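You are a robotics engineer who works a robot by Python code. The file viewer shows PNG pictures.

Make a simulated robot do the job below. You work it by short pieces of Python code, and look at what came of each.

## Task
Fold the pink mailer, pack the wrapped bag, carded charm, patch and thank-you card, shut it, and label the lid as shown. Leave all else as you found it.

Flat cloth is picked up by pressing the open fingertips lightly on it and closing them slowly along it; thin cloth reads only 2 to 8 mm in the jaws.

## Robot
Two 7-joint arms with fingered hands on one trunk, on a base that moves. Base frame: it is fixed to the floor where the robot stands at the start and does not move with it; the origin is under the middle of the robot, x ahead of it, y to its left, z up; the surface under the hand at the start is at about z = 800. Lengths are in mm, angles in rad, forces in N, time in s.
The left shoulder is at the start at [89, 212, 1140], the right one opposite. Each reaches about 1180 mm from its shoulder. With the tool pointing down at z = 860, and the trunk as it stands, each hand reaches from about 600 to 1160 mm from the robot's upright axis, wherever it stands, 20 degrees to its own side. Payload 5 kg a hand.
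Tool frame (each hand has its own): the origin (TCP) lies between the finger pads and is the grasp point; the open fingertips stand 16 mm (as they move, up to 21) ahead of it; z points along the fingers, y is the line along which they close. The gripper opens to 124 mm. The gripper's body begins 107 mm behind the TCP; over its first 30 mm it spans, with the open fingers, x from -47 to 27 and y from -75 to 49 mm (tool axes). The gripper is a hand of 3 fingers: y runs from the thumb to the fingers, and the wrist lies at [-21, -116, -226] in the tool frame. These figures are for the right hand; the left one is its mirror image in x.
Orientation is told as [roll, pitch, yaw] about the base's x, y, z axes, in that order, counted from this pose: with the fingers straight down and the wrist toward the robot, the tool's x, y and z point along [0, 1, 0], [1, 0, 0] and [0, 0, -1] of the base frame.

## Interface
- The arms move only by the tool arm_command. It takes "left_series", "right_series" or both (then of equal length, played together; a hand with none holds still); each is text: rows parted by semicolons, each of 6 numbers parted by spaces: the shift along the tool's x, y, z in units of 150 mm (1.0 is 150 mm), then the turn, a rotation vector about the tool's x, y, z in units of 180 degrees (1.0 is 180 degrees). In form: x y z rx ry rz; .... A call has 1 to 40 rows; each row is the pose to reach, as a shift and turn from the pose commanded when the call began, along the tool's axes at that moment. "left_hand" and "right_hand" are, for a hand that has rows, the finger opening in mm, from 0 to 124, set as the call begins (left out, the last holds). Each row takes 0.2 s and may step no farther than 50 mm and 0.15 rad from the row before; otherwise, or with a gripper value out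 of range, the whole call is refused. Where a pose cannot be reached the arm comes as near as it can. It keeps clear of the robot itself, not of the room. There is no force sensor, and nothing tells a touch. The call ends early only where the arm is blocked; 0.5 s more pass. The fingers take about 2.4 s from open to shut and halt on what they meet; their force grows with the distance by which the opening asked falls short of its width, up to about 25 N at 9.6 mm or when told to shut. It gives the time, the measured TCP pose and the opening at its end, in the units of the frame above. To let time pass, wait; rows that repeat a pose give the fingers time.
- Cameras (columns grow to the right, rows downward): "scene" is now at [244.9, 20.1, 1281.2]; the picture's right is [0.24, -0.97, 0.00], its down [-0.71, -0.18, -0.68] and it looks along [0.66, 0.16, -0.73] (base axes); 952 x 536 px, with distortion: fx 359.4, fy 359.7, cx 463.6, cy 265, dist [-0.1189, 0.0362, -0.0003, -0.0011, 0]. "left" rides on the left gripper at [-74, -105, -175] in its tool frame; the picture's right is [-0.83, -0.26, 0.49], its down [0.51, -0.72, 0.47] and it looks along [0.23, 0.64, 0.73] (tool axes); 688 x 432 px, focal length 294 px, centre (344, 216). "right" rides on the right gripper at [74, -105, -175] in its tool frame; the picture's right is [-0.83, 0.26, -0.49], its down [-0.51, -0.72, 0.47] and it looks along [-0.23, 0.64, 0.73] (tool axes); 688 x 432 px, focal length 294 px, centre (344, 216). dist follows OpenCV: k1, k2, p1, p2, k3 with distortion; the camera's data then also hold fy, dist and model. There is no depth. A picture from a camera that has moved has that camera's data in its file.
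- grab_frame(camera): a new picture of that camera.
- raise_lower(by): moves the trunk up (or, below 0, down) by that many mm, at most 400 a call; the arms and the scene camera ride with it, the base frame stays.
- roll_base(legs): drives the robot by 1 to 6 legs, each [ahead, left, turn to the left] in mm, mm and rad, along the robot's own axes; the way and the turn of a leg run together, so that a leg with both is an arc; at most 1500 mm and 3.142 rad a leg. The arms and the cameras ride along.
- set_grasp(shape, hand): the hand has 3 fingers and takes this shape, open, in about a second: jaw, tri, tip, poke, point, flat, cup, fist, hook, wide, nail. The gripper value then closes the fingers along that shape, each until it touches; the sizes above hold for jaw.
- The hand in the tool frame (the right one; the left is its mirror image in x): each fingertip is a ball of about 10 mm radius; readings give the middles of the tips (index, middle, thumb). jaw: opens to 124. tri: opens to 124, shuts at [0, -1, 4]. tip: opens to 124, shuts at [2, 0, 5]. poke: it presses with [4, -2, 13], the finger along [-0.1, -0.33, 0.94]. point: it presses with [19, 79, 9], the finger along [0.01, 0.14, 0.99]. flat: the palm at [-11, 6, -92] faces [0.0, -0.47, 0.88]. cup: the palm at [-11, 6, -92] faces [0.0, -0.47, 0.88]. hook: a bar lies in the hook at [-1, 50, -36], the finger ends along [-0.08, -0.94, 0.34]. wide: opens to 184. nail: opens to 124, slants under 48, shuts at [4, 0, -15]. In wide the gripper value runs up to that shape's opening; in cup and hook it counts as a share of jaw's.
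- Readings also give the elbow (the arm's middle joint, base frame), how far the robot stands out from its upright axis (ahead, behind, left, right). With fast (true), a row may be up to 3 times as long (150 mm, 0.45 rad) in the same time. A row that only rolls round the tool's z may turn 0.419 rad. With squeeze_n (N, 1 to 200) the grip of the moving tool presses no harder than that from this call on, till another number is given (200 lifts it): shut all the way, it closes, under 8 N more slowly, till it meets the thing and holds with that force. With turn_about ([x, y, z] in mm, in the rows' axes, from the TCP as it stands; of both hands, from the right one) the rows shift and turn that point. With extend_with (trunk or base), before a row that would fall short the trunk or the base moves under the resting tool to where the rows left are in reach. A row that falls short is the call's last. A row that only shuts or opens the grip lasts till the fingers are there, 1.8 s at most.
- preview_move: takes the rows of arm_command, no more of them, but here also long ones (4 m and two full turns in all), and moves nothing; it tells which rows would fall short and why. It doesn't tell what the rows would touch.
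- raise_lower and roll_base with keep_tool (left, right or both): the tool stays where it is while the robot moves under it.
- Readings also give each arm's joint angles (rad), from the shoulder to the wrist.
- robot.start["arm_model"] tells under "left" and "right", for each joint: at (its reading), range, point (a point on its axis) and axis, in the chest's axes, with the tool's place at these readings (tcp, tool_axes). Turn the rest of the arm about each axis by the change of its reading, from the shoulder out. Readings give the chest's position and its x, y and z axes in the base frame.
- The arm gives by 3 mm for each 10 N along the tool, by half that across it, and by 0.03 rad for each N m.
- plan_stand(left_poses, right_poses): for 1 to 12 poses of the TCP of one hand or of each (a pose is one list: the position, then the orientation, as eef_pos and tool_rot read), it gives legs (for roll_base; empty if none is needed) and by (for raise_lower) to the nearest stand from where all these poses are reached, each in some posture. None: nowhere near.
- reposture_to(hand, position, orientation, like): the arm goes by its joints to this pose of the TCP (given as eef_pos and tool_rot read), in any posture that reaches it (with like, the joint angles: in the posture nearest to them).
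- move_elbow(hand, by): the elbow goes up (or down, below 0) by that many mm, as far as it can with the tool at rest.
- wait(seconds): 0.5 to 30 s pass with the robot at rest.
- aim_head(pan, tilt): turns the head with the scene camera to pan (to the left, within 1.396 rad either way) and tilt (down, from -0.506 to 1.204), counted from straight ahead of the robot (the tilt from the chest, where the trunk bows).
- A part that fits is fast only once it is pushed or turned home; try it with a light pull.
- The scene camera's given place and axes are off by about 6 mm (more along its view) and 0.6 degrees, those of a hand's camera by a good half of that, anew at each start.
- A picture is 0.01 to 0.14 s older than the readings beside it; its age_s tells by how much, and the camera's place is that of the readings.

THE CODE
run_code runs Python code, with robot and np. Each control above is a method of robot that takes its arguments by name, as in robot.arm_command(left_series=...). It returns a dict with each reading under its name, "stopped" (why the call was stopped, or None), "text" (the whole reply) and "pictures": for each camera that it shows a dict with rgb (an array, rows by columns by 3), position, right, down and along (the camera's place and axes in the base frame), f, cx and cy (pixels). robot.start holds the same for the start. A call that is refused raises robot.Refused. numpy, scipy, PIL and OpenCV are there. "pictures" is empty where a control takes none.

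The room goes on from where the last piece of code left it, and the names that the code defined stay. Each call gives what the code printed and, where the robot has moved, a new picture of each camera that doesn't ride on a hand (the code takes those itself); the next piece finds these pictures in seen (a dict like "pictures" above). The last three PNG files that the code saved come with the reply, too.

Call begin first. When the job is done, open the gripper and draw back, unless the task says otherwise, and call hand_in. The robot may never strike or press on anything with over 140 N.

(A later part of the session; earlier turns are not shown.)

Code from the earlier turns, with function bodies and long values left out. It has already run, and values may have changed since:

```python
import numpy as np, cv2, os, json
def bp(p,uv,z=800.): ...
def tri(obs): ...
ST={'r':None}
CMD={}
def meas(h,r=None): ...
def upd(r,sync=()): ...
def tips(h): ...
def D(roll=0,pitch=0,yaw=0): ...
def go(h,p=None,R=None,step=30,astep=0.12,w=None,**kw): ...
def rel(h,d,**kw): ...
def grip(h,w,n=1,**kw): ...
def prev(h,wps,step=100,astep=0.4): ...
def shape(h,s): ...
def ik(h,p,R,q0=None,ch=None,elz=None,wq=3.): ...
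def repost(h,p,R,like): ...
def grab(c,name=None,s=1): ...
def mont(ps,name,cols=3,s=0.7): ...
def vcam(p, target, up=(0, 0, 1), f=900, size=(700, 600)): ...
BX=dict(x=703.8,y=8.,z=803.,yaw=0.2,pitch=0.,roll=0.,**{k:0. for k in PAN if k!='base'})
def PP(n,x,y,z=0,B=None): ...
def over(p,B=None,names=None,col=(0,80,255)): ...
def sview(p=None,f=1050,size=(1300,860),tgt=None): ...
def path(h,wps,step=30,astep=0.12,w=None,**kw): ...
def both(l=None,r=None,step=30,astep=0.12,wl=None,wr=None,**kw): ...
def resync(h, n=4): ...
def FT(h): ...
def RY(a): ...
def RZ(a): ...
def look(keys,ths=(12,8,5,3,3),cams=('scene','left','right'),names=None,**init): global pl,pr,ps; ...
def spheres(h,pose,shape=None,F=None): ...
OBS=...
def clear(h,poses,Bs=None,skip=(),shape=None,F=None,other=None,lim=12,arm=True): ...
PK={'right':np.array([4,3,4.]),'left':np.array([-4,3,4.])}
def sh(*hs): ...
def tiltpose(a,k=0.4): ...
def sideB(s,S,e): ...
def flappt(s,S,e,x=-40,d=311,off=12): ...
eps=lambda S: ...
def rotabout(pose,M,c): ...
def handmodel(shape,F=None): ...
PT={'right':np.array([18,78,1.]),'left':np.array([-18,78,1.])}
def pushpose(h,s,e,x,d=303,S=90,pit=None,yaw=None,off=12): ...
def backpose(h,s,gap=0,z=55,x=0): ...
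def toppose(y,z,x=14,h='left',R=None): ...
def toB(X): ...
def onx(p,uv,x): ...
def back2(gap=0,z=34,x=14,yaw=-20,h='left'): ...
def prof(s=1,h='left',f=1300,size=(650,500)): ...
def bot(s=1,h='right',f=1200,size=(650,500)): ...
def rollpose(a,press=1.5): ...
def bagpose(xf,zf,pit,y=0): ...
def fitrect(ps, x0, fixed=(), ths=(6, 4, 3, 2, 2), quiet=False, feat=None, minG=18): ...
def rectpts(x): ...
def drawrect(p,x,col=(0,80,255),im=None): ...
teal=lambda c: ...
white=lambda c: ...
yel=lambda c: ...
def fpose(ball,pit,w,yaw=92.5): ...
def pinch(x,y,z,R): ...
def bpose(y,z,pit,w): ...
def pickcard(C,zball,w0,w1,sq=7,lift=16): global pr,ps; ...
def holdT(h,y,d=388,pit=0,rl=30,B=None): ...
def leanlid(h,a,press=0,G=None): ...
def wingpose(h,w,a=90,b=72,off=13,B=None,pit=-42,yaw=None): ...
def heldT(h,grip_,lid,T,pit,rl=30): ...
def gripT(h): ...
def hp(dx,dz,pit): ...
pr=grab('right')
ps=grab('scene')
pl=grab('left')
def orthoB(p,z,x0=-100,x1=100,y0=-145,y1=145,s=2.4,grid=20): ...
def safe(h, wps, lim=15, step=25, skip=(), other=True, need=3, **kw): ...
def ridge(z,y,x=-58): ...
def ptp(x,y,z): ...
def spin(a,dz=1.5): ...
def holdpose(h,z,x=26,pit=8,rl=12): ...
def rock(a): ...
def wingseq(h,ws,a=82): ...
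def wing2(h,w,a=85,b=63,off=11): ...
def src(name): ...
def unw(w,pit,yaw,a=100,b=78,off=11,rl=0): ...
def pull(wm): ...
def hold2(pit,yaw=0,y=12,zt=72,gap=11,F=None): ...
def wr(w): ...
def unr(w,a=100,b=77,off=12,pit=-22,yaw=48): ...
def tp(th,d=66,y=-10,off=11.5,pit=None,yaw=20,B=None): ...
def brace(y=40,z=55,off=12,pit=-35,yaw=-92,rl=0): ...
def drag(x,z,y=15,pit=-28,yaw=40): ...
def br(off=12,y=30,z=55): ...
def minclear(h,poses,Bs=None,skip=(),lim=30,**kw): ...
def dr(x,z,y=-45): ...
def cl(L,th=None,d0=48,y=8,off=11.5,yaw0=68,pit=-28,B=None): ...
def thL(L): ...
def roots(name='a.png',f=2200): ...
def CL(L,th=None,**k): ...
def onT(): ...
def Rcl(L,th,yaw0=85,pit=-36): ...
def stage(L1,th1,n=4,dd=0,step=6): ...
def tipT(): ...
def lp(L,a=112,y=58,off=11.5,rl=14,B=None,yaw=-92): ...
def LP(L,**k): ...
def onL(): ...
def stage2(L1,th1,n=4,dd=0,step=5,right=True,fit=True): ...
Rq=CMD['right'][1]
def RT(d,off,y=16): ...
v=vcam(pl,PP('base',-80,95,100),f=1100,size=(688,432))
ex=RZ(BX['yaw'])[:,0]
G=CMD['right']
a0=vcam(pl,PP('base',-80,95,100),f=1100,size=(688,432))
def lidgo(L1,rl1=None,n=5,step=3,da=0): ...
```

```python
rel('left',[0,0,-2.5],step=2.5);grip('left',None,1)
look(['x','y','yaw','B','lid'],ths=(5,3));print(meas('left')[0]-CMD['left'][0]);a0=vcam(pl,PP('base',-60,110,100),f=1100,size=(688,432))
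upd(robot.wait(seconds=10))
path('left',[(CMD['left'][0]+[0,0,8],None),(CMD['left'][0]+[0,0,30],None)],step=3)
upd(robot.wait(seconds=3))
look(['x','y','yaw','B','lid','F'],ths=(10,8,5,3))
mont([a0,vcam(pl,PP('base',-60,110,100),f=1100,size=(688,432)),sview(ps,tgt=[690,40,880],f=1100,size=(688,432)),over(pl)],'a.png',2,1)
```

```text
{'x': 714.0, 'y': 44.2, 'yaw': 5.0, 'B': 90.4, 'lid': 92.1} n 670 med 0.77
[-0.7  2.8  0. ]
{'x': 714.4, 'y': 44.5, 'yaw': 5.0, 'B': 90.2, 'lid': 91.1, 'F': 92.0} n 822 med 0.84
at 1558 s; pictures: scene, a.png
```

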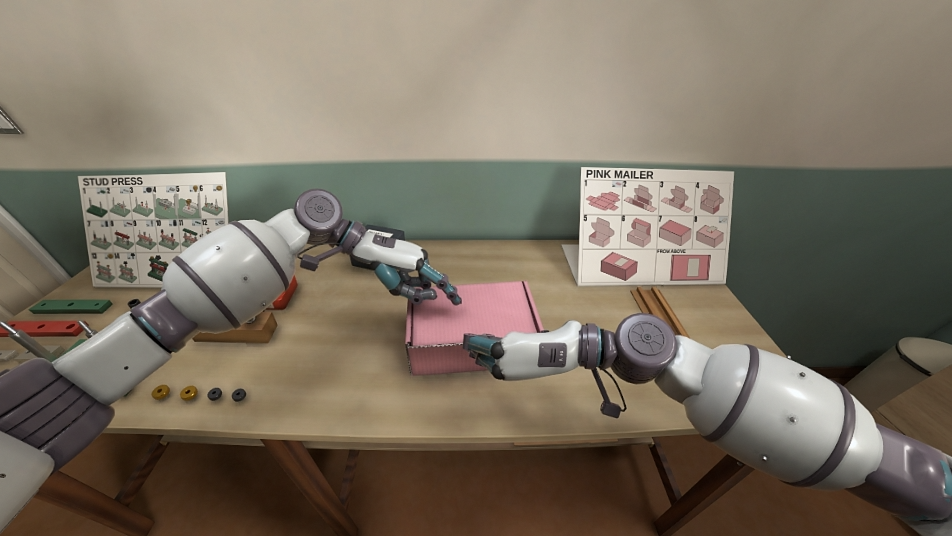

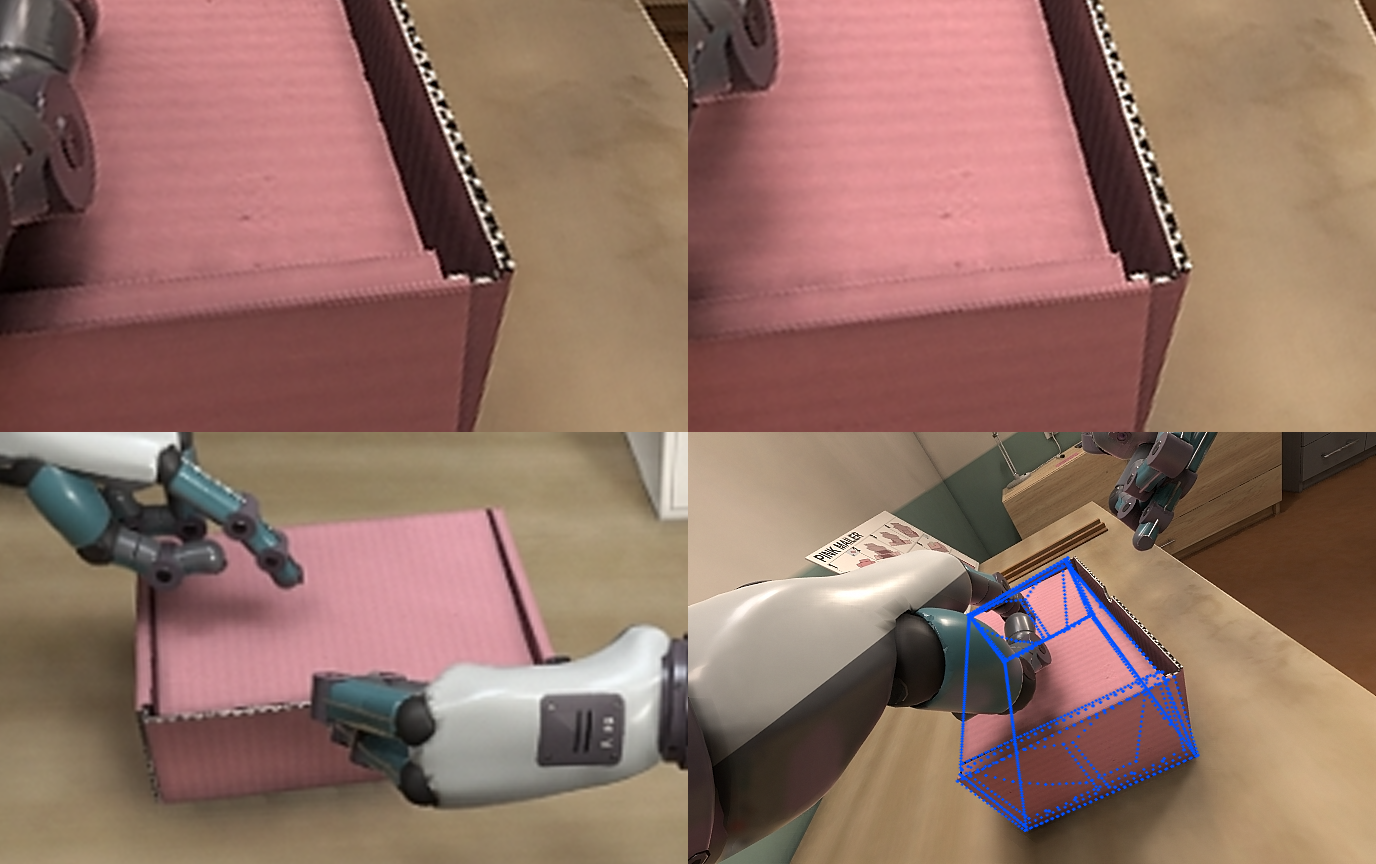

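```python
BX['F']=85.5;BX['T']=89
P=br(20,y=28,z=72)
safe('left',[(CMD['left'][0]+[0,0,10],None),(P[0]+[6,0,70],P[1]),P],step=15,need=4,lim=20);resync('left',3)
go('left',*br(11,y=28,z=72),step=3)
def RF(off,z=76,y=28): return (PP('base',-77.5-off,y,z)-Rq@PK['right'],Rq)
safe('right',[RF(42,105),RF(30)],step=12,need=4,lim=20);resync('right',3)
for off in (20,16,13,10,8):
    go('right',*RF(off),step=3);grip('right',None,1);print(off,toB(tips('right')[0]),toB(tips('left')[0]),meas('right')[0]-CMD['right'][0])
look(['x','y','yaw','B','lid','F'],F=89,ths=(6,5,3))
mont([vcam(pl,PP('base',-60,110,100),f=1100,size=(688,432)),pr,sview(ps,tgt=[690,40,880],f=1100,size=(688,432)),over(pl)],'a.png',2,1)
```

```text
left clear: i0/B 8@16, i0/lid 11@14, t0/B 17@16, t0/lid 17@16 of 17
right clear: i0/F 12@5 of 6
20 [-97.2  23.5  71.9] [87.2 28.7 71.3] [-0.2 -1.6 -1.7]
16 [-93.   24.4  74. ] [88.5 28.  71.2] [-0.6 -1.9 -1. ]
13 [-89.3  24.7  71.8] [88.  29.4 70.9] [ 1.7 -1.6 -2.5]
10 [-87.8  24.8  72.9] [88.8 28.9 71.3] [-0.6 -2.1 -2.4]
8 [-84.4  24.9  73.5] [90.2 28.5 71.8] [ 0.1 -1.6 -1. ]
{'x': 716.3, 'y': 43.8, 'yaw': 4.8, 'B': 89.2, 'lid': 94.0, 'F': 89.7} n 925 med 0.75
at 1573 s; pictures: scene, a.png
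```

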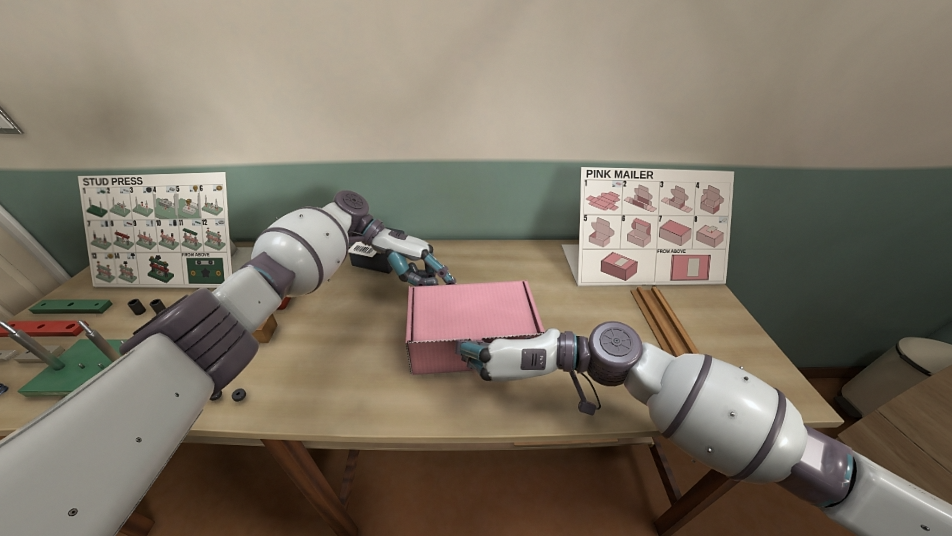

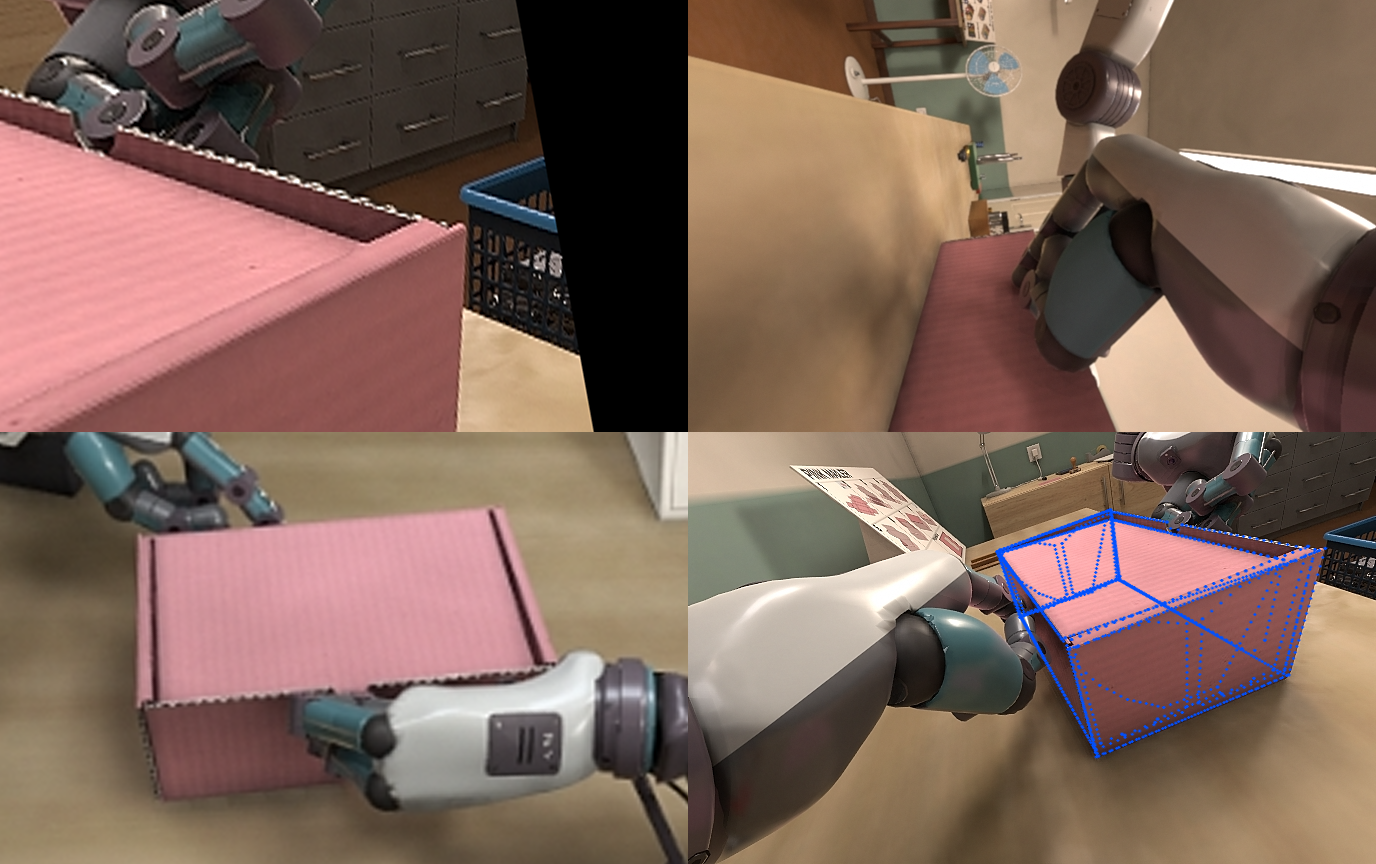

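```python
upd(robot.wait(seconds=10))
ex=RZ(BX['yaw'])[:,0];G=CMD['right'];H=CMD['left']
both([(H[0]+4*ex,None),(H[0]+12*ex,None)],[(G[0]-8*ex,None),(G[0]-25*ex,None)],step=4)
look(['x','y','yaw','B','lid','F'],F=88,ths=(6,5,3));a0=vcam(pl,PP('base',-60,110,100),f=1100,size=(688,432))
safe('right',[(CMD['right'][0]+[-15,-20,50],None),(PP('base',-90,-150,200),D(-20,-25,85)),(PP('base',-40,-200,200),D(0,-20,60))],step=20,need=4)
safe('left',[(CMD['left'][0]+[5,10,90],None),(PP('base',40,170,200),D(0,-15,-60))],step=20,need=2)
resync('left',2);resync('right',2)
look(['x','y','yaw','B','lid','F'],ths=(6,5,3));sh()
mont([a0,over(pr),sview(ps,tgt=[690,40,880],f=1100,size=(688,432)),over(pl)],'a.png',2,1)
```

```text
{'x': 713.6, 'y': 43.8, 'yaw': 4.7, 'B': 88.3, 'lid': 94.6, 'F': 90.6} n 924 med 0.77
right clear: ok of 26
left clear: i0/B 10@0, i0/lid 11@1 of 19
{'x': 716.2, 'y': 43.9, 'yaw': 4.8, 'B': 89.9, 'lid': 92.8, 'F': 90.2} n 1613 med 0.69
L [ 738.4  213.3 1001.8] rpy [  0.  -15.4 -60.2] err [ 0.4  0.1 -0.1] w 0.0 tips [ 760.2  138.9 1022.9] [ 736.1  242.7 1066.1] [ 732.3  178.4 1043. ] elb [ 330  638 1102] q567 [1.60 -0.93 -0.39] 
R [ 690.8 -159.7  999.3] rpy [  0.1 -20.1  60.2] err [ 0.1 -0.  -0. ] w 0.0 tips [ 688.  -155.   996.1] [ 690.8 -186.  1050. ] [ 673.6 -173.7 1045.1] elb [ 249 -581 1177] q567 [1.95 -0.67 -0.64]
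at 1593 s; pictures: scene, a.png
```

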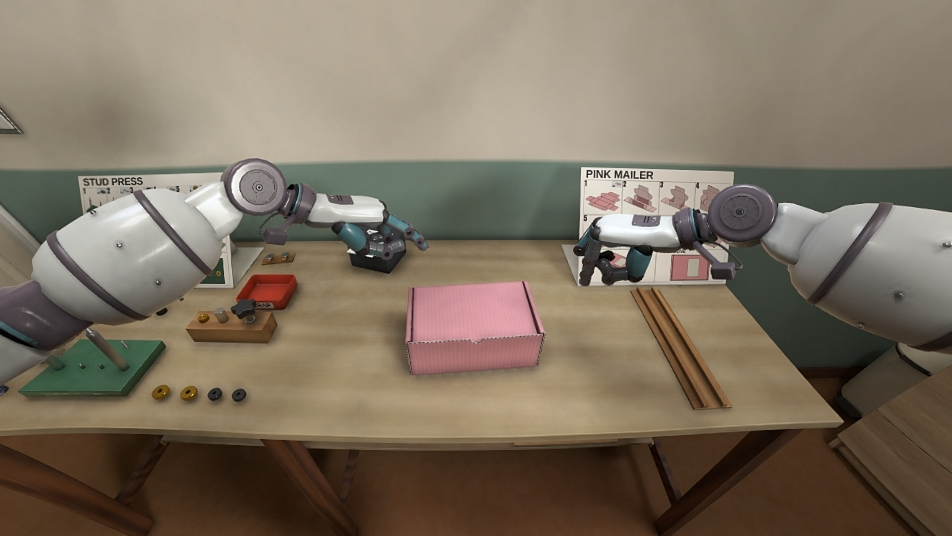

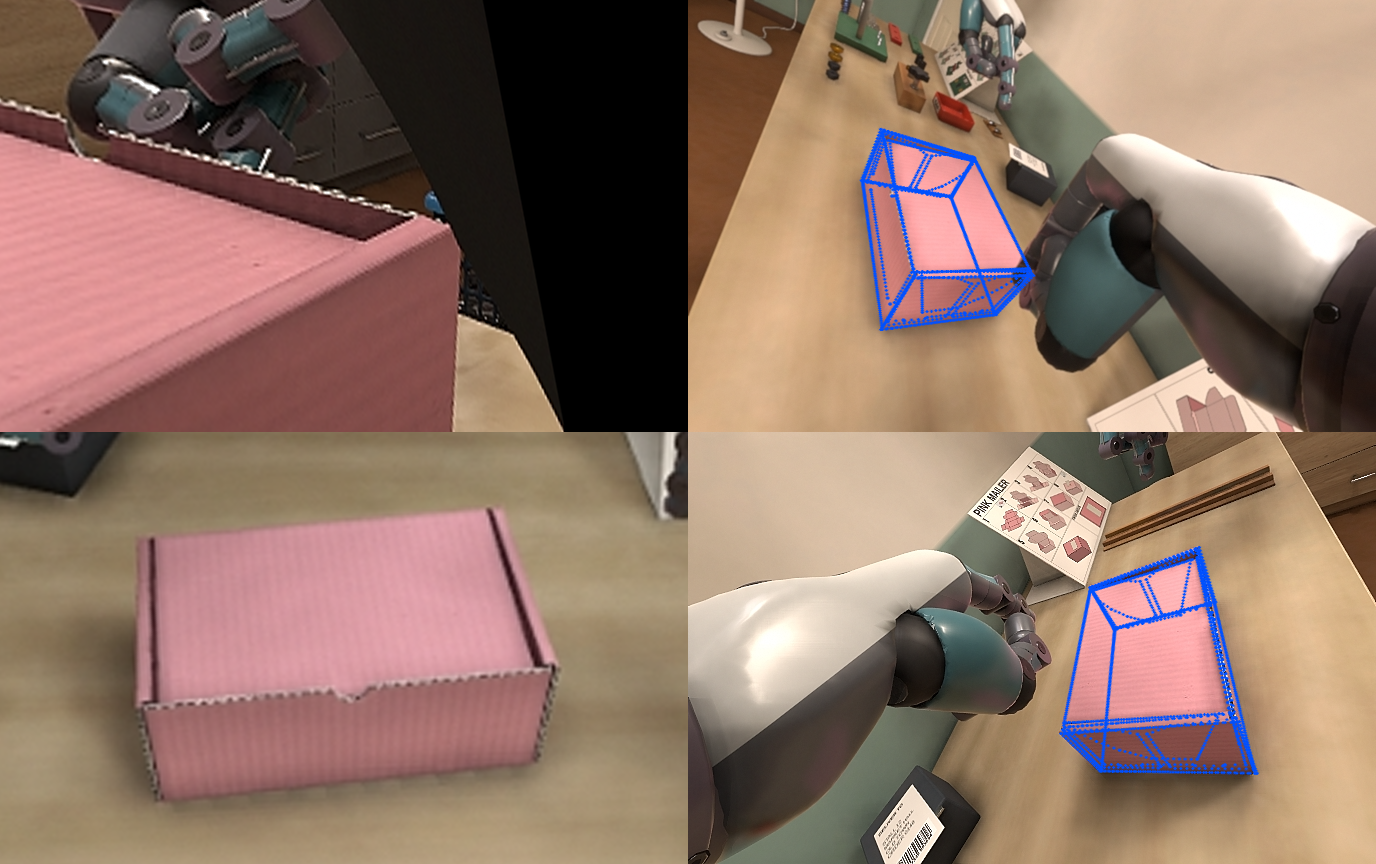

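```python
shape('left','jaw');grip('left',70,1)
Rs=D(0,-50,-20)
safe('right',[(np.array([700,-330,1030.]),D(0,-35,20)),(np.array([820,-600,990.]),Rs)],step=28,need=15,lim=40)
Rl=D(0,-15,-18)
safe('left',[(np.array([900,385,1000.]),Rl)],step=28,need=15,lim=40)
resync('left',2);look([]);sh()
mont([vcam(pr,[930,-530,880],f=900,size=(1000,700))],'a.png',1,1)
mont([pl,vcam(pl,[990,310,890],f=800,size=(688,600)),vcam(ps,[990,310,890],f=3500,size=(688,600))],'b.png',2,1)
```

```text
right clear: ok of 40
left clear: ok of 20
L [ 901.4  388.1 1000.6] rpy [  0.2 -14.9 -17.8] err [-0.1  0.   0.1] w 70.0 tips [ 940.4  367.1 1008. ] [ 948.9  388.1 1006.9] [859.  401.  985.7] elb [ 343  631 1121] q567 [1.09 -0.86 0.22] 
R [ 819.9 -601.7  990.5] rpy [  0.1 -50.  -20.2] err [-0.1 -1.7  0.5] w 0.0 tips [ 825.2 -598.5  989.1] [ 773.1 -598.4 1023.1] [ 784.4 -580.2 1019.9] elb [ 156 -607 1147] q567 [-0.42 -0.61 1.87]
at 1603 s; pictures: scene, a.png, b.png
```

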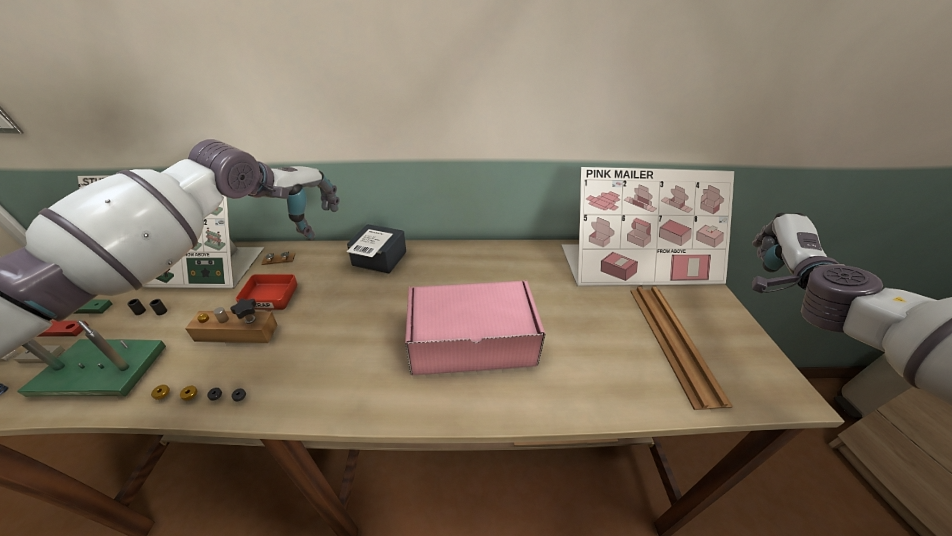

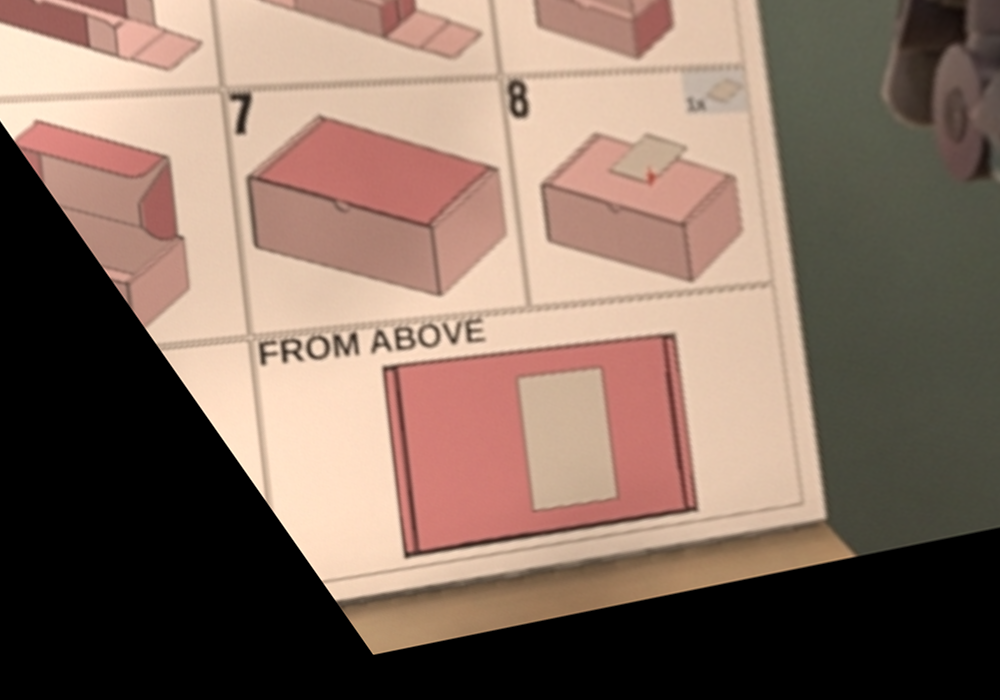

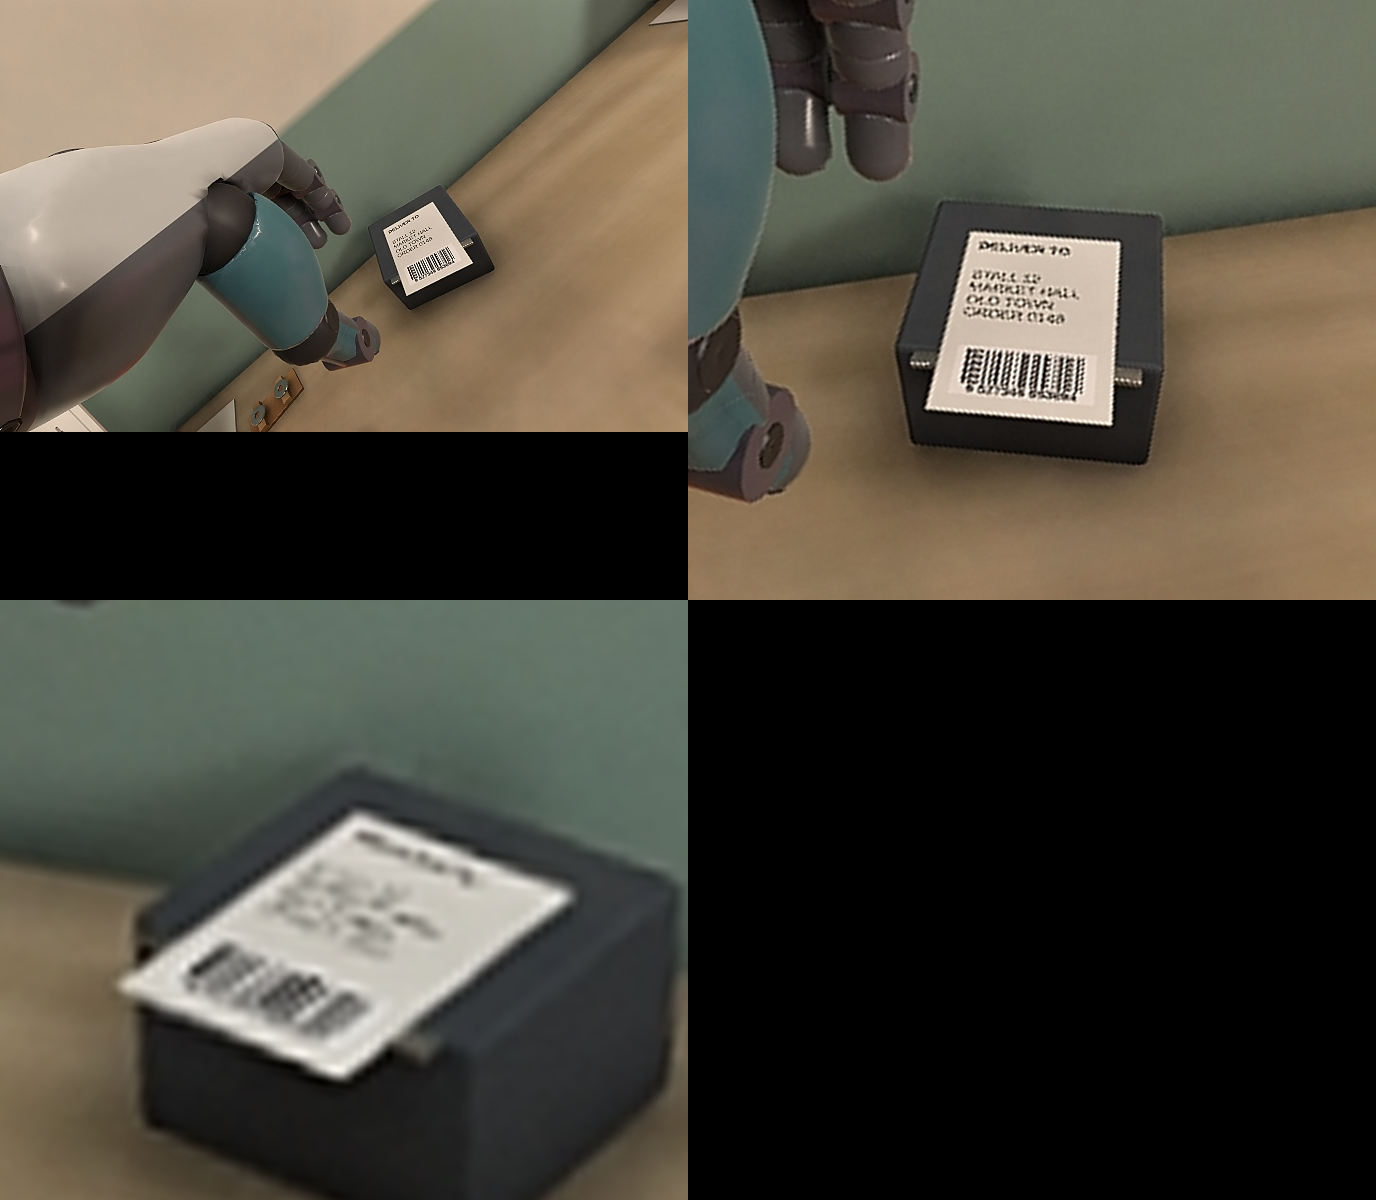

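```python
Hm=cv2.getPerspectiveTransform(np.float32([(383,367),(675,334),(697,509),(406,556)]),np.float32([(79,130.5),(79,-130.5),(-79,-130.5),(-79,130.5)]))
Lc=cv2.perspectiveTransform(np.float32([[(517,377),(602,367),(619,498),(533,511)]]),Hm)[0];print(Lc,Lc.mean(0))
vl=vcam(pl,[990,310,890],f=800,size=(688,600));vs=vcam(ps,[990,310,890],f=3500,size=(688,600))
C=[]
for a,b in zip([(282,231),(433,238),(425,425),(237,409)],[(358,212),(577,290),(345,480),(117,387)]):
    X,r_=tri([(vl,a),(vs,b)]);C.append(X);print(X,r_)
C=np.array(C);print(np.linalg.norm(C-np.roll(C,1,0),axis=1))
for nm,a,b in (('top FR',(475,368),(468,450)),('bot FR',(459,463),None),('bot FL',(225,443),(143,520)),('top FL',(208,345),(135,322)),('bar R',(454,378),(428,447)),('top BR',(474,216),(680,280))):
    print(nm,tri([(vl,a),(vs,b)]) if b else bp(vl,a,800))
pl0,ps0=pl,ps
# second view, from the side
safe('left',[(np.array([930,330,985.]),D(0,-25,-65))],step=25,need=15,lim=40);resync('left',2);pl1=grab('left')
mont([pl1,vcam(pl1,[990,310,870],f=800,size=(688,600))],'a.png',2,1)
```

```text
[[ 57.5  18.4]
 [ 57.4 -58.6]
 [-58.6 -59.2]
 [-58.3  18.8]] [ -0.5 -20.2]
[1059.3  327.3  876.7] [0.0, 0.1]
[1036.2  254.1  877.1] [1.3, 2.2]
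[927.5 290.1 874.6] [0.2, 0.3]
[952.  363.6 874.4] [0.3, 0.5]
[113.3  76.8 114.5  77.5]
top FR (array([949.4, 261.8, 876.7]), [2.5, 3.9])
bot FR [953.8 259.1 800. ]
bot FL (array([988.9, 371.9, 802.7]), [0.0, 0.1])
top FL (array([993. , 372.7, 870.2]), [2.9, 4.5])
bar R (array([946. , 272.3, 877.3]), [1.4, 2.3])
top BR (array([1050.2,  227.3,  876.5]), [0.1, 0.1])
left clear: ok of 6
at 1605 s; pictures: scene, a.png
```

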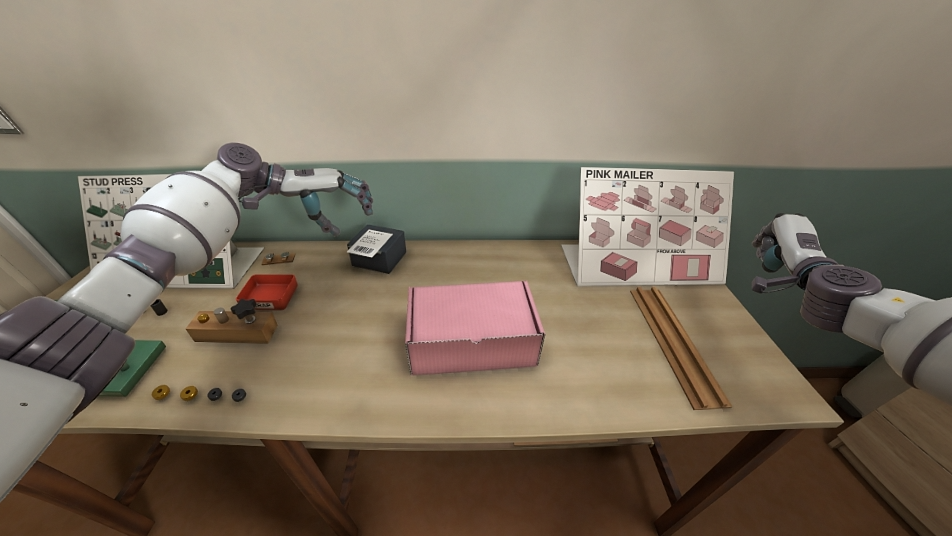

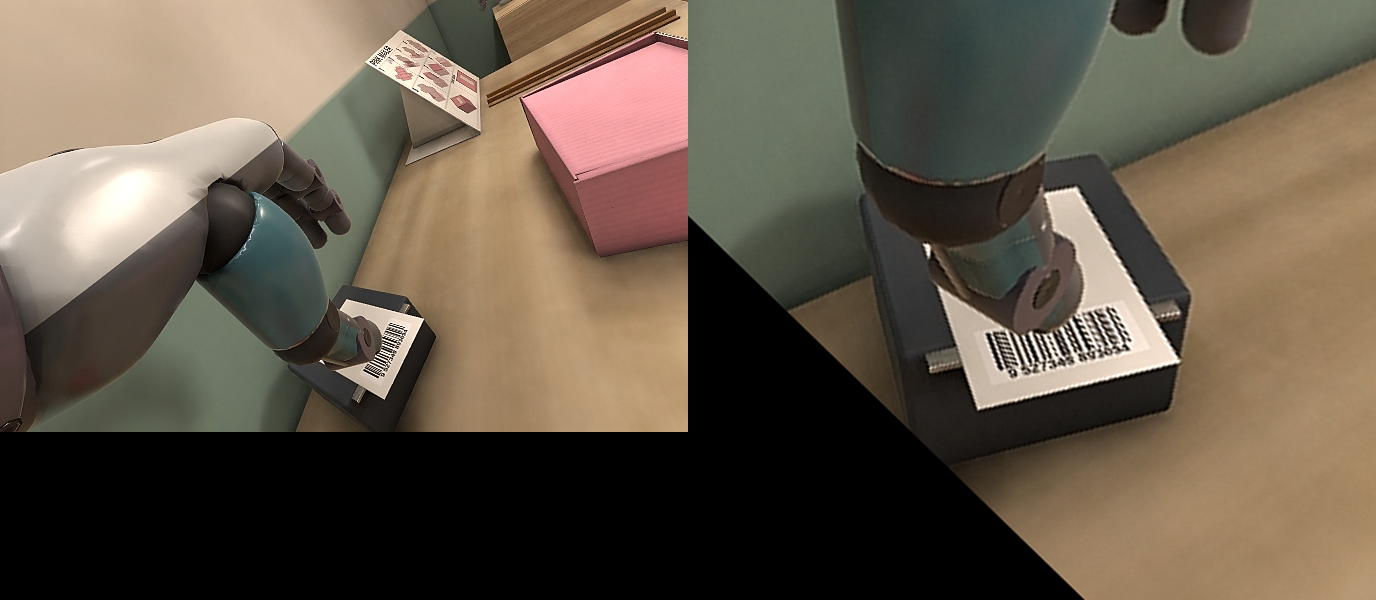

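```python
wh=lambda c:(c.min(-1)>140)
LB=fitrect([pl0,ps0,pl1],[993.8,308.8,875.7,-18.5,114,77],fixed=(7,),feat=wh,ths=(4,3,2,2))
LB2=fitrect([pl0,ps0,pl1],list(LB[:6])+[0,0],fixed=(6,7),feat=wh,ths=(3,2,2))
RL=RZ(LB[3]);E0=LB2[:3]-RL[:,0]*LB2[4]/2   # middle of the free edge
toL=lambda X:(np.asarray(X)-E0)@RL
v1=vcam(pl1,[990,310,870],f=800,size=(688,600))
for nm,o in (('bar L front',[(vl,(223,368)),(v1,(241,373))]),('bar R front',[(vl,(454,386)),(v1,(493,318))]),('top FL',[(vl,(209,347)),(v1,(210,365))]),('top FR',[(vl,(475,368)),(v1,(503,297))]),('bot FR',[(vl,(459,463)),(v1,(483,409))]),('label FL',[(vl,(237,409)),(v1,(288,409))]),('label FR',[(vl,(425,425)),(v1,(492,360))])):
    X,r_=tri(o);print(nm,toL(X),r_)
grip('left',34,2);print(FT('left'))
def pick(pit,u=14,dz=0,F=None):
    # thumb ball u mm in from the free edge, and dz below touching
    R=RL@D(0,pit,0);F=FT('left') if F is None else F
    return (E0+RL@np.array([u,0,-10-dz])-R@F[2],R)
for pit in (-60,-65,-70):
    P=pick(pit,dz=6);nm,X,r=spheres('left',P);Y=toL(X)
    print(pit,'max u',{n:round(float((Y[np.array(nm)==n,0]+r[np.array(nm)==n]).max()),1) for n in ('t0','i0','m0')},'tips',toL(P[0]+FT('left')@P[1].T))
    clear('left',[P],skip=['printer'],lim=40);q,e,pts=ik('left',*P);print('    ',q,pts[3],pts[5],prev('left',[(np.array([850,360,920.]),RL@D(0,-45,0)),P]).split('\n')[0])
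```

```text
[991.3 308.3 877.4 -18.3 112.6  76.9  -1.    0. ] n [56, 56, 40] med 0.35
[991.7 308.3 877.3 -18.3 114.6  77.1   0.    0. ] n [56, 56, 40] med 0.32
bar L front [23.  50.2 -1.6] [0.7, 0.9]
bar R front [ 21.4 -48.9  -0.2] [0.7, 0.7]
top FL [36.8 60.  -6.6] [2.5, 3.0]
top FR [ 31.5 -57.7   0.1] [1.7, 1.8]
bot FR [ 30.9 -57.9 -69.7] [1.1, 1.2]
label FL [-1.5 38.7  2.6] [0.5, 0.6]
label FR [ -2.  -37.2   3.2] [0.6, 0.6]
[[ -8.   25.7   5.1]
 [ 16.2  26.6   4.5]
 [  0.4 -27.9   4. ]]
-60 max u {'t0': 24.0, 'i0': 51.8, 'm0': 51.7} tips [[ 41.8  -8.4  29.9]
 [ 41.7  15.8  30.9]
 [ 14.    0.  -16. ]]
left clear: fore/left -26@0, fore/table 7@0, wrist/left 12@0 of 1
     [ 0.9  0.4 -0.2  1.3  1.9 -0.2 -1.4] [285.8 444.  865.8] [726.9 418.2 899.9] every row is in reach
-65 max u {'t0': 24.0, 'i0': 47.6, 'm0': 47.5} tips [[ 37.6  -8.4  32.1]
 [ 37.5  15.8  33.2]
 [ 14.    0.  -16. ]]
left clear: fore/table -15@0, fore/left -2@0, wrist/left 6@0, wrist/table 24@0 of 1
     [ 0.9  0.2 -0.   1.3  2.  -0.4 -1.7] [283.8 388.6 844.5] [724.6 419.  878.6] every row is in reach
-70 max u {'t0': 24.0, 'i0': 43.4, 'm0': 43.1} tips [[ 33.4  -8.4  34. ]
 [ 33.1  15.8  35. ]
 [ 14.    0.  -16. ]]
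left clear: fore/table -30@0, wrist/table 2@0, wrist/left 6@0, fore/left 9@0, cam/table 28@0 of 1
     [ 0.9  0.2  0.1  1.2  2.1 -0.5 -1.9] [286.6 350.9 837.3] [724.  419.1 857.1] every row is in reach
at 1607 s; pictures: scene
```

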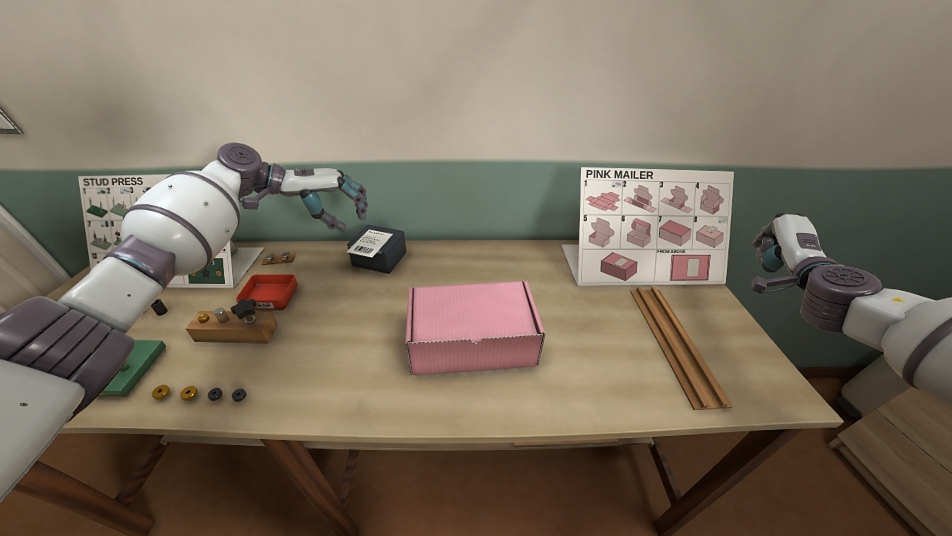

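```python
FLIP=RZ(180)
def pick2(de,u=13,dz=5,F=None,yaw=0):
    R=RL@D(0,-90+de,yaw)@FLIP;F=FT('left') if F is None else F
    return (E0+RL@np.array([u,0,-10-dz])-R@F[:2].mean(0),R)
for de in (0,6,12):
    P=pick2(de);nm,X,r=spheres('left',P);Y=toL(X)
    print(de,'max u',{n:round(float((Y[np.array(nm)==n,0]+r[np.array(nm)==n]).max()),1) for n in ('t0','i0','m0')},'tips',toL(P[0]+FT('left')@P[1].T))
    clear('left',[P],skip=['printer'],lim=40,arm=False)
    for q0 in ([1.5,.6,-1.2,1.3,2.0,-.6,1.5],[1.5,.6,-1.2,1.3,-1.5,-.6,-1.5],[1.5,.6,-1.2,1.3,1.,.6,2.5],[1.5,.6,-1.2,1.3,-1.,.6,-1.5]):
        q,e,pts=ik('left',*P,np.array(q0));print('    ',q,round(e,1),pts[3],pts[5])
print(ST['r']['left_joint angles'])
```

```text
0 max u {'t0': 22.2, 'i0': 23.3, 'm0': 22.7} tips [[ 13.3  12.1 -14.6]
 [ 12.7 -12.1 -15.5]
 [ 12.2   3.7  39. ]]
left clear: i1/table 36@0, m1/table 36@0, m2/table 36@0, palm/table 36@0, i2/table 37@0 of 1
     [ 2.2  0.6 -2.5  1.5  2.8  0.3  2.4] 12.2 [ 444.   540.5 1302. ] [726.5 388.4 996.3]
     [ 2.2  0.7 -2.5  1.5  0.  -0.3 -1.1] 0.2 [ 439.3  548.5 1296.3] [ 725.6  378.2 1004.1]
     [ 2.2  0.6 -2.5  1.5  2.8  0.3  2.4] 12.2 [ 444.   540.5 1301.9] [726.5 388.4 996.3]
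     [ 1.1  0.6 -0.6  1.5 -2.4  0.8  0.2] 0.2 [316.7 540.1 950.6] [ 725.7  378.3 1004.2]
6 max u {'t0': 27.9, 'i0': 23.3, 'm0': 22.7} tips [[ 13.3  12.1 -14.6]
 [ 12.7 -12.1 -15.4]
 [ 17.9   3.7  38.8]]
left clear: ok of 1
     [ 2.3  0.6 -2.5  1.4  2.8  0.1  2.4] 31.1 [ 445.3  537.8 1305. ] [ 744.   399.4 1008.4]
     [ 1.6  0.8 -1.4  1.5  0.9 -0.6 -2.6] 0.3 [ 370.5  602.3 1108.6] [ 740.8  372.9 1027.5]
     [ 2.3  0.6 -2.5  1.4  2.8  0.1  2.4] 31.1 [ 445.4  537.8 1305. ] [ 744.   399.3 1008.4]
     [ 1.3  0.7 -0.8  1.5 -2.3  0.9  0.3] 0.2 [ 341.9  563.9 1001.2] [ 741.   373.3 1027.6]
12 max u {'t0': 33.5, 'i0': 23.4, 'm0': 22.6} tips [[ 13.4  12.1 -14.6]
 [ 12.6 -12.1 -15.4]
 [ 23.5   3.7  38. ]]
left clear: ok of 1
     [ 2.3  0.6 -2.5  1.3  2.3 -0.1  3. ] 38.3 [ 451.9  524.1 1319.1] [ 779.5  404.2 1045.9]
     [ 1.5  0.7 -1.1  1.4  0.9 -0.9 -2.8] 0.2 [ 368.1  576.8 1055.4] [ 758.4  367.1 1049. ]
     [ 2.3  0.6 -2.5  1.3  2.3 -0.1  3. ] 38.3 [ 451.9  524.1 1319. ] [ 779.5  404.3 1045.8]
     [ 1.4  0.7 -1.   1.4 -2.2  0.9  0.3] 0.2 [ 366.2  573.4 1047. ] [ 758.5  367.5 1049. ]
[1.593, 0.618, -0.796, 0.902, 1.943, -1.187, -1.175]
at 1607 s; pictures: none, as the robot has not moved
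```

```python
Pk=pick2(3);qk=np.array([1.2,.65,-.7,1.5,-2.35,.85,.25])
Rpl=RZ(BX['yaw'])@D(0,-90+20,0)@FLIP;Ppl=(PP('base',-42,-21,135),Rpl)
Ppre=(Pk[0]-RL[:,0]*110+[0,0,170],RL@D(0,-75,0)@FLIP)
q=qk
for P in (Ppre,Pk,(Pk[0]-RL[:,0]*100+[0,0,120],Pk[1]),(PP('base',-20,100,220),RZ(-5)@D(0,-75,0)@FLIP),Ppl):
    q,e,pts=ik('left',*P,q);print(P[0],q,round(e,1),pts[3],pts[5])
qpre,e,pts=ik('left',*Ppre,qk)
safe('left',[(np.array([800,380,1080.]),D(0,-35,-30))],step=28,need=20,lim=40)
r=repost('left',*Ppre,qpre);print(r['stopped']);sh()
```

```text
[ 843.3  361.8 1058.6] [ 1.4  0.9 -0.7  1.8 -2.1  1.4  0.3] 0.0 [ 315.8  628.9 1064.8] [ 658.3  400.5 1228.9]
[947.7 327.2 888.6] [ 1.2  0.7 -0.7  1.5 -2.4  0.8  0.2] 0.0 [329.6 555.2 977.8] [ 733.   375.7 1016.1]
[ 852.8  358.6 1008.6] [ 1.2  0.9 -0.6  1.8 -2.3  1.   0.4] 0.0 [ 274.6  635.5 1026. ] [ 638.1  407.2 1136.1]
[ 687.9  141.9 1022.3] [ 1.3  0.5 -0.8  2.2 -2.6  1.8  1. ] 0.1 [370.6 498.5 970.7] [ 499.   137.1 1192.5]
[676.   19.5 937.3] [ 1.3  0.3 -1.   2.  -2.8  1.9  1.2] 0.0 [395.2 365.9 927.9] [ 506.1  -16.  1123.3]
left clear: ok of 15
None
L [ 843.1  362.  1058.3] rpy [  0.9  75.1 162.5] err [0. 0. 0.] w 34.6 tips [ 844.   370.  1032.1] [ 835.8  348.6 1031. ] [ 852.8  358.1 1084.2] elb [ 312  652 1112] q567 [-2.06 1.24 0.39] FLIPPED
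R [ 818.8 -601.9  989.3] rpy [  0.1 -50.  -20.2] err [-1.2 -1.9 -0.7] w 0.0 tips [ 824.1 -598.7  987.9] [ 772.  -598.6 1021.9] [ 783.3 -580.4 1018.7] elb [ 155 -607 1149] q567 [-0.42 -0.61 1.88]
at 1615 s; pictures: scene
```

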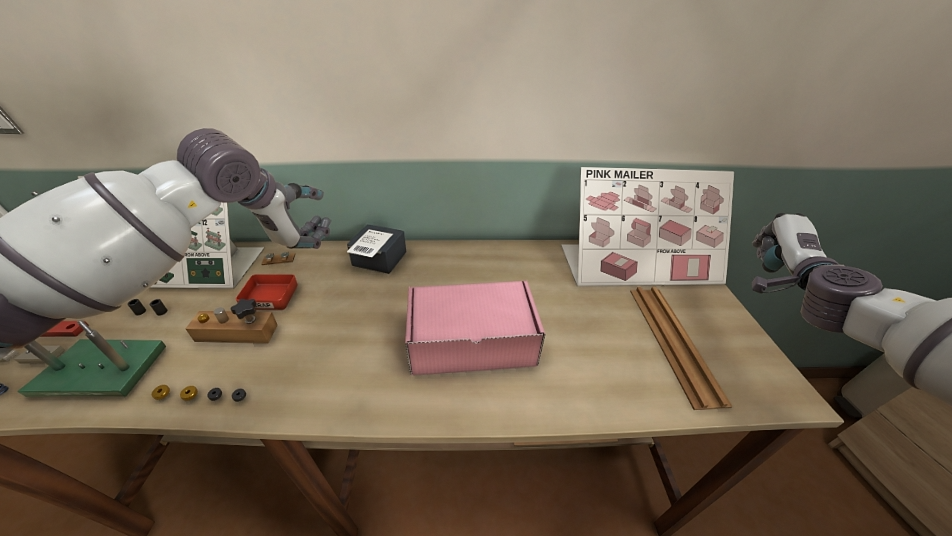

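```python
for sft in ((0,0),(60,120),(80,200)):
    s3=np.array([*sft,0.]);q=None
    wps=[(PP('base',-20,100,220)+s3,RZ(-5)@D(0,-75,0)@FLIP),(Ppl[0]+s3,Ppl[1])]
    print(sft,prev('left',wps).split('\n')[0])
    for P in wps: q,e,pts=ik('left',*P,q)
    print('   ',q,e)
OBS['printer']=([968,225,800],[1110,375,878])
Pk=pick2(3,u=-45,dz=8)
safe('left',[(Pk[0]+[-10,0,50],Pk[1]),Pk],step=20,need=8,lim=30);resync('left',4);sh('left')
pl2=grab('left');ps2=grab('scene')
LB3=fitrect([pl2,pl0,pl1],list(LB2),fixed=(6,7),feat=wh,ths=(4,3,2,2))
LB4=fitrect([pl2],[*LB2[:4],114.6,77.1,0,0],fixed=(4,5,6,7),feat=wh,ths=(4,3,2,2))
mont([drawrect(pl2,LB2),vcam(pl2,E0,f=800,size=(688,432)),vcam(ps2,E0,f=2500,size=(688,432))],'a.png',2,1)
```

```text
(0, 0) every row is in reach
    [ 1.4  0.3 -1.2  2.  -2.7  1.9  1.3] 0.020590114376508366
(60, 120) every row is in reach
    [ 1.4  0.5 -1.1  2.  -2.6  1.7  1.2] 0.02304727538940503
(80, 200) every row is in reach
    [ 1.4  0.7 -1.   2.  -2.5  1.6  1.1] 0.025329182496073726
left clear: ok of 16
L [893.6 345.3 885.2] rpy [ -5.4  86.9 156.4] err [ 0. -0.  0.] w 34.6 tips [899.7 351.9 859.3] [891.8 330.4 857.8] [898.  343.  912.7] elb [ 296  613 1013] q567 [-2.38 0.78 0.40] FLIPPED
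[988.7 310.  880.9 -18.6 113.2  75.2   0.    0. ] n [8, 56, 40] med 0.10
[992.  311.4 872.7 -18.2 114.6  77.1   0.    0. ] n [42] med 0.13
at 1618 s; pictures: scene, a.png
```

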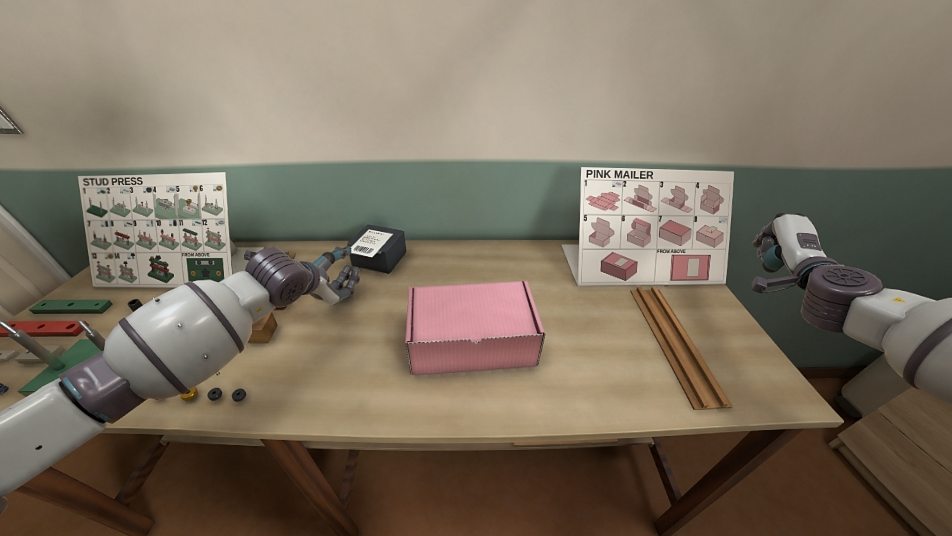

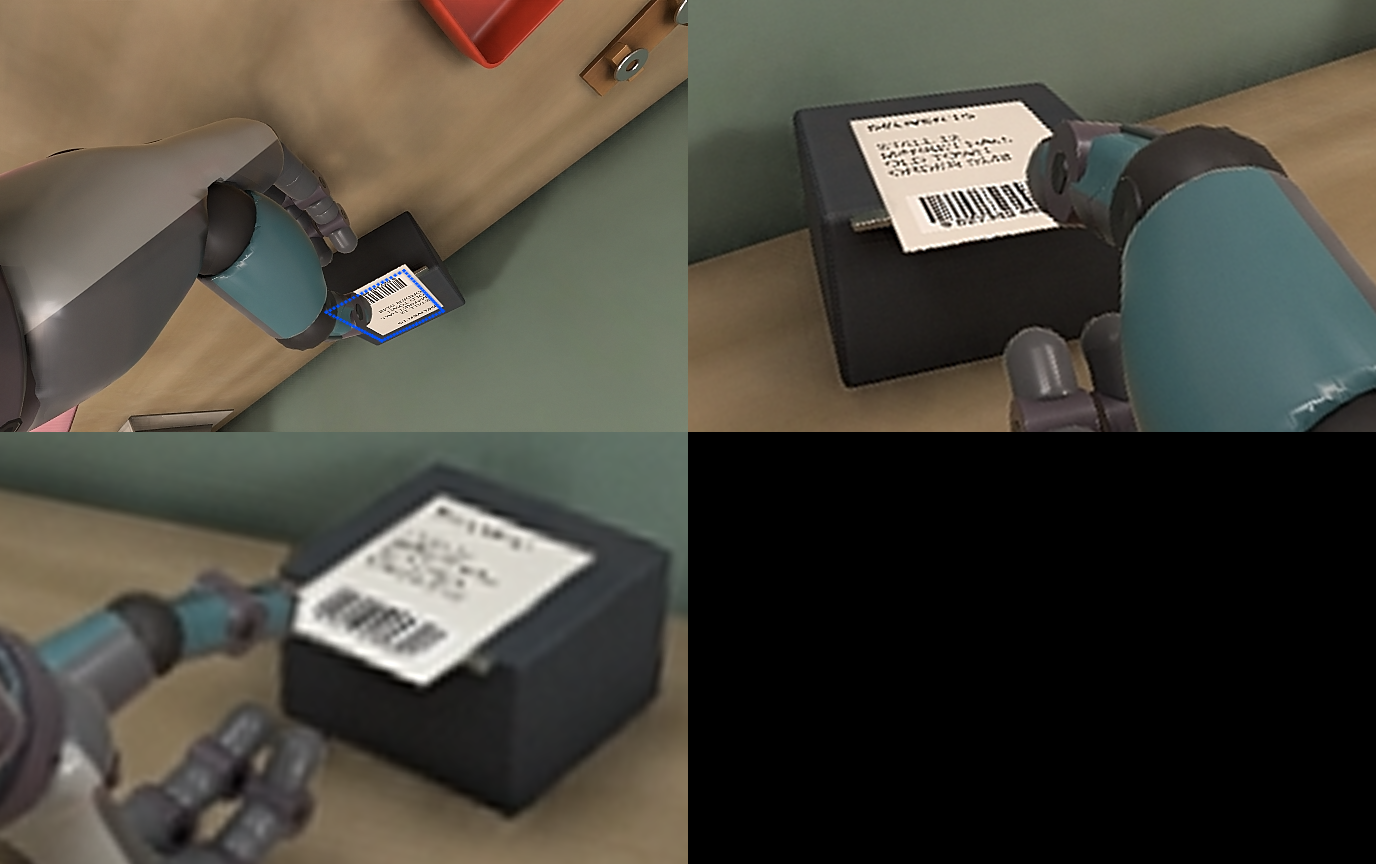

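```python
LBc=np.array([991.8,310.,874.8,-18.3,114.6,77.1,0,0]);RL=RZ(LBc[3]);E0=LBc[:3]-RL[:,0]*LBc[4]/2
Rk=RL@D(0,-88,0)@FLIP
def pk(u,dz=0): return (E0+RL@np.array([u,0,dz])-Rk@np.array([2.,-0.5,4.5]),Rk)
path('left',[pk(-30),pk(-12)],step=8);resync('left',3)
path('left',[pk(10.5)],step=4);grip('left',None,1);sh('left');print(toL(tips('left')))
pl3=grab('left');ps3=grab('scene')
LB5=fitrect([pl3],list(LBc),fixed=(4,5,6,7),feat=wh,ths=(4,3,2,2))
mont([vcam(pl3,E0,f=1000,size=(688,500)),vcam(ps3,E0,f=3500,size=(688,500))],'a.png',2,1)
```

```text
L [943.5 329.3 873.5] rpy [ -2.8  88.1 159. ] err [-0.2  1.3 -1. ] w 34.6 tips [950.  335.6 847.7] [942.2 314.1 846.2] [947.4 327.2 901.1] elb [ 330  583 1005] q567 [-2.37 0.73 0.34] FLIPPED
[[  9.6  11.2 -27.1]
 [  8.9 -11.7 -28.6]
 [  9.7   2.4  26.3]]
[990.3 312.6 873.1 -18.4 114.6  77.1   0.    0. ] n [33] med 0.08
at 1623 s; pictures: scene, a.png
```

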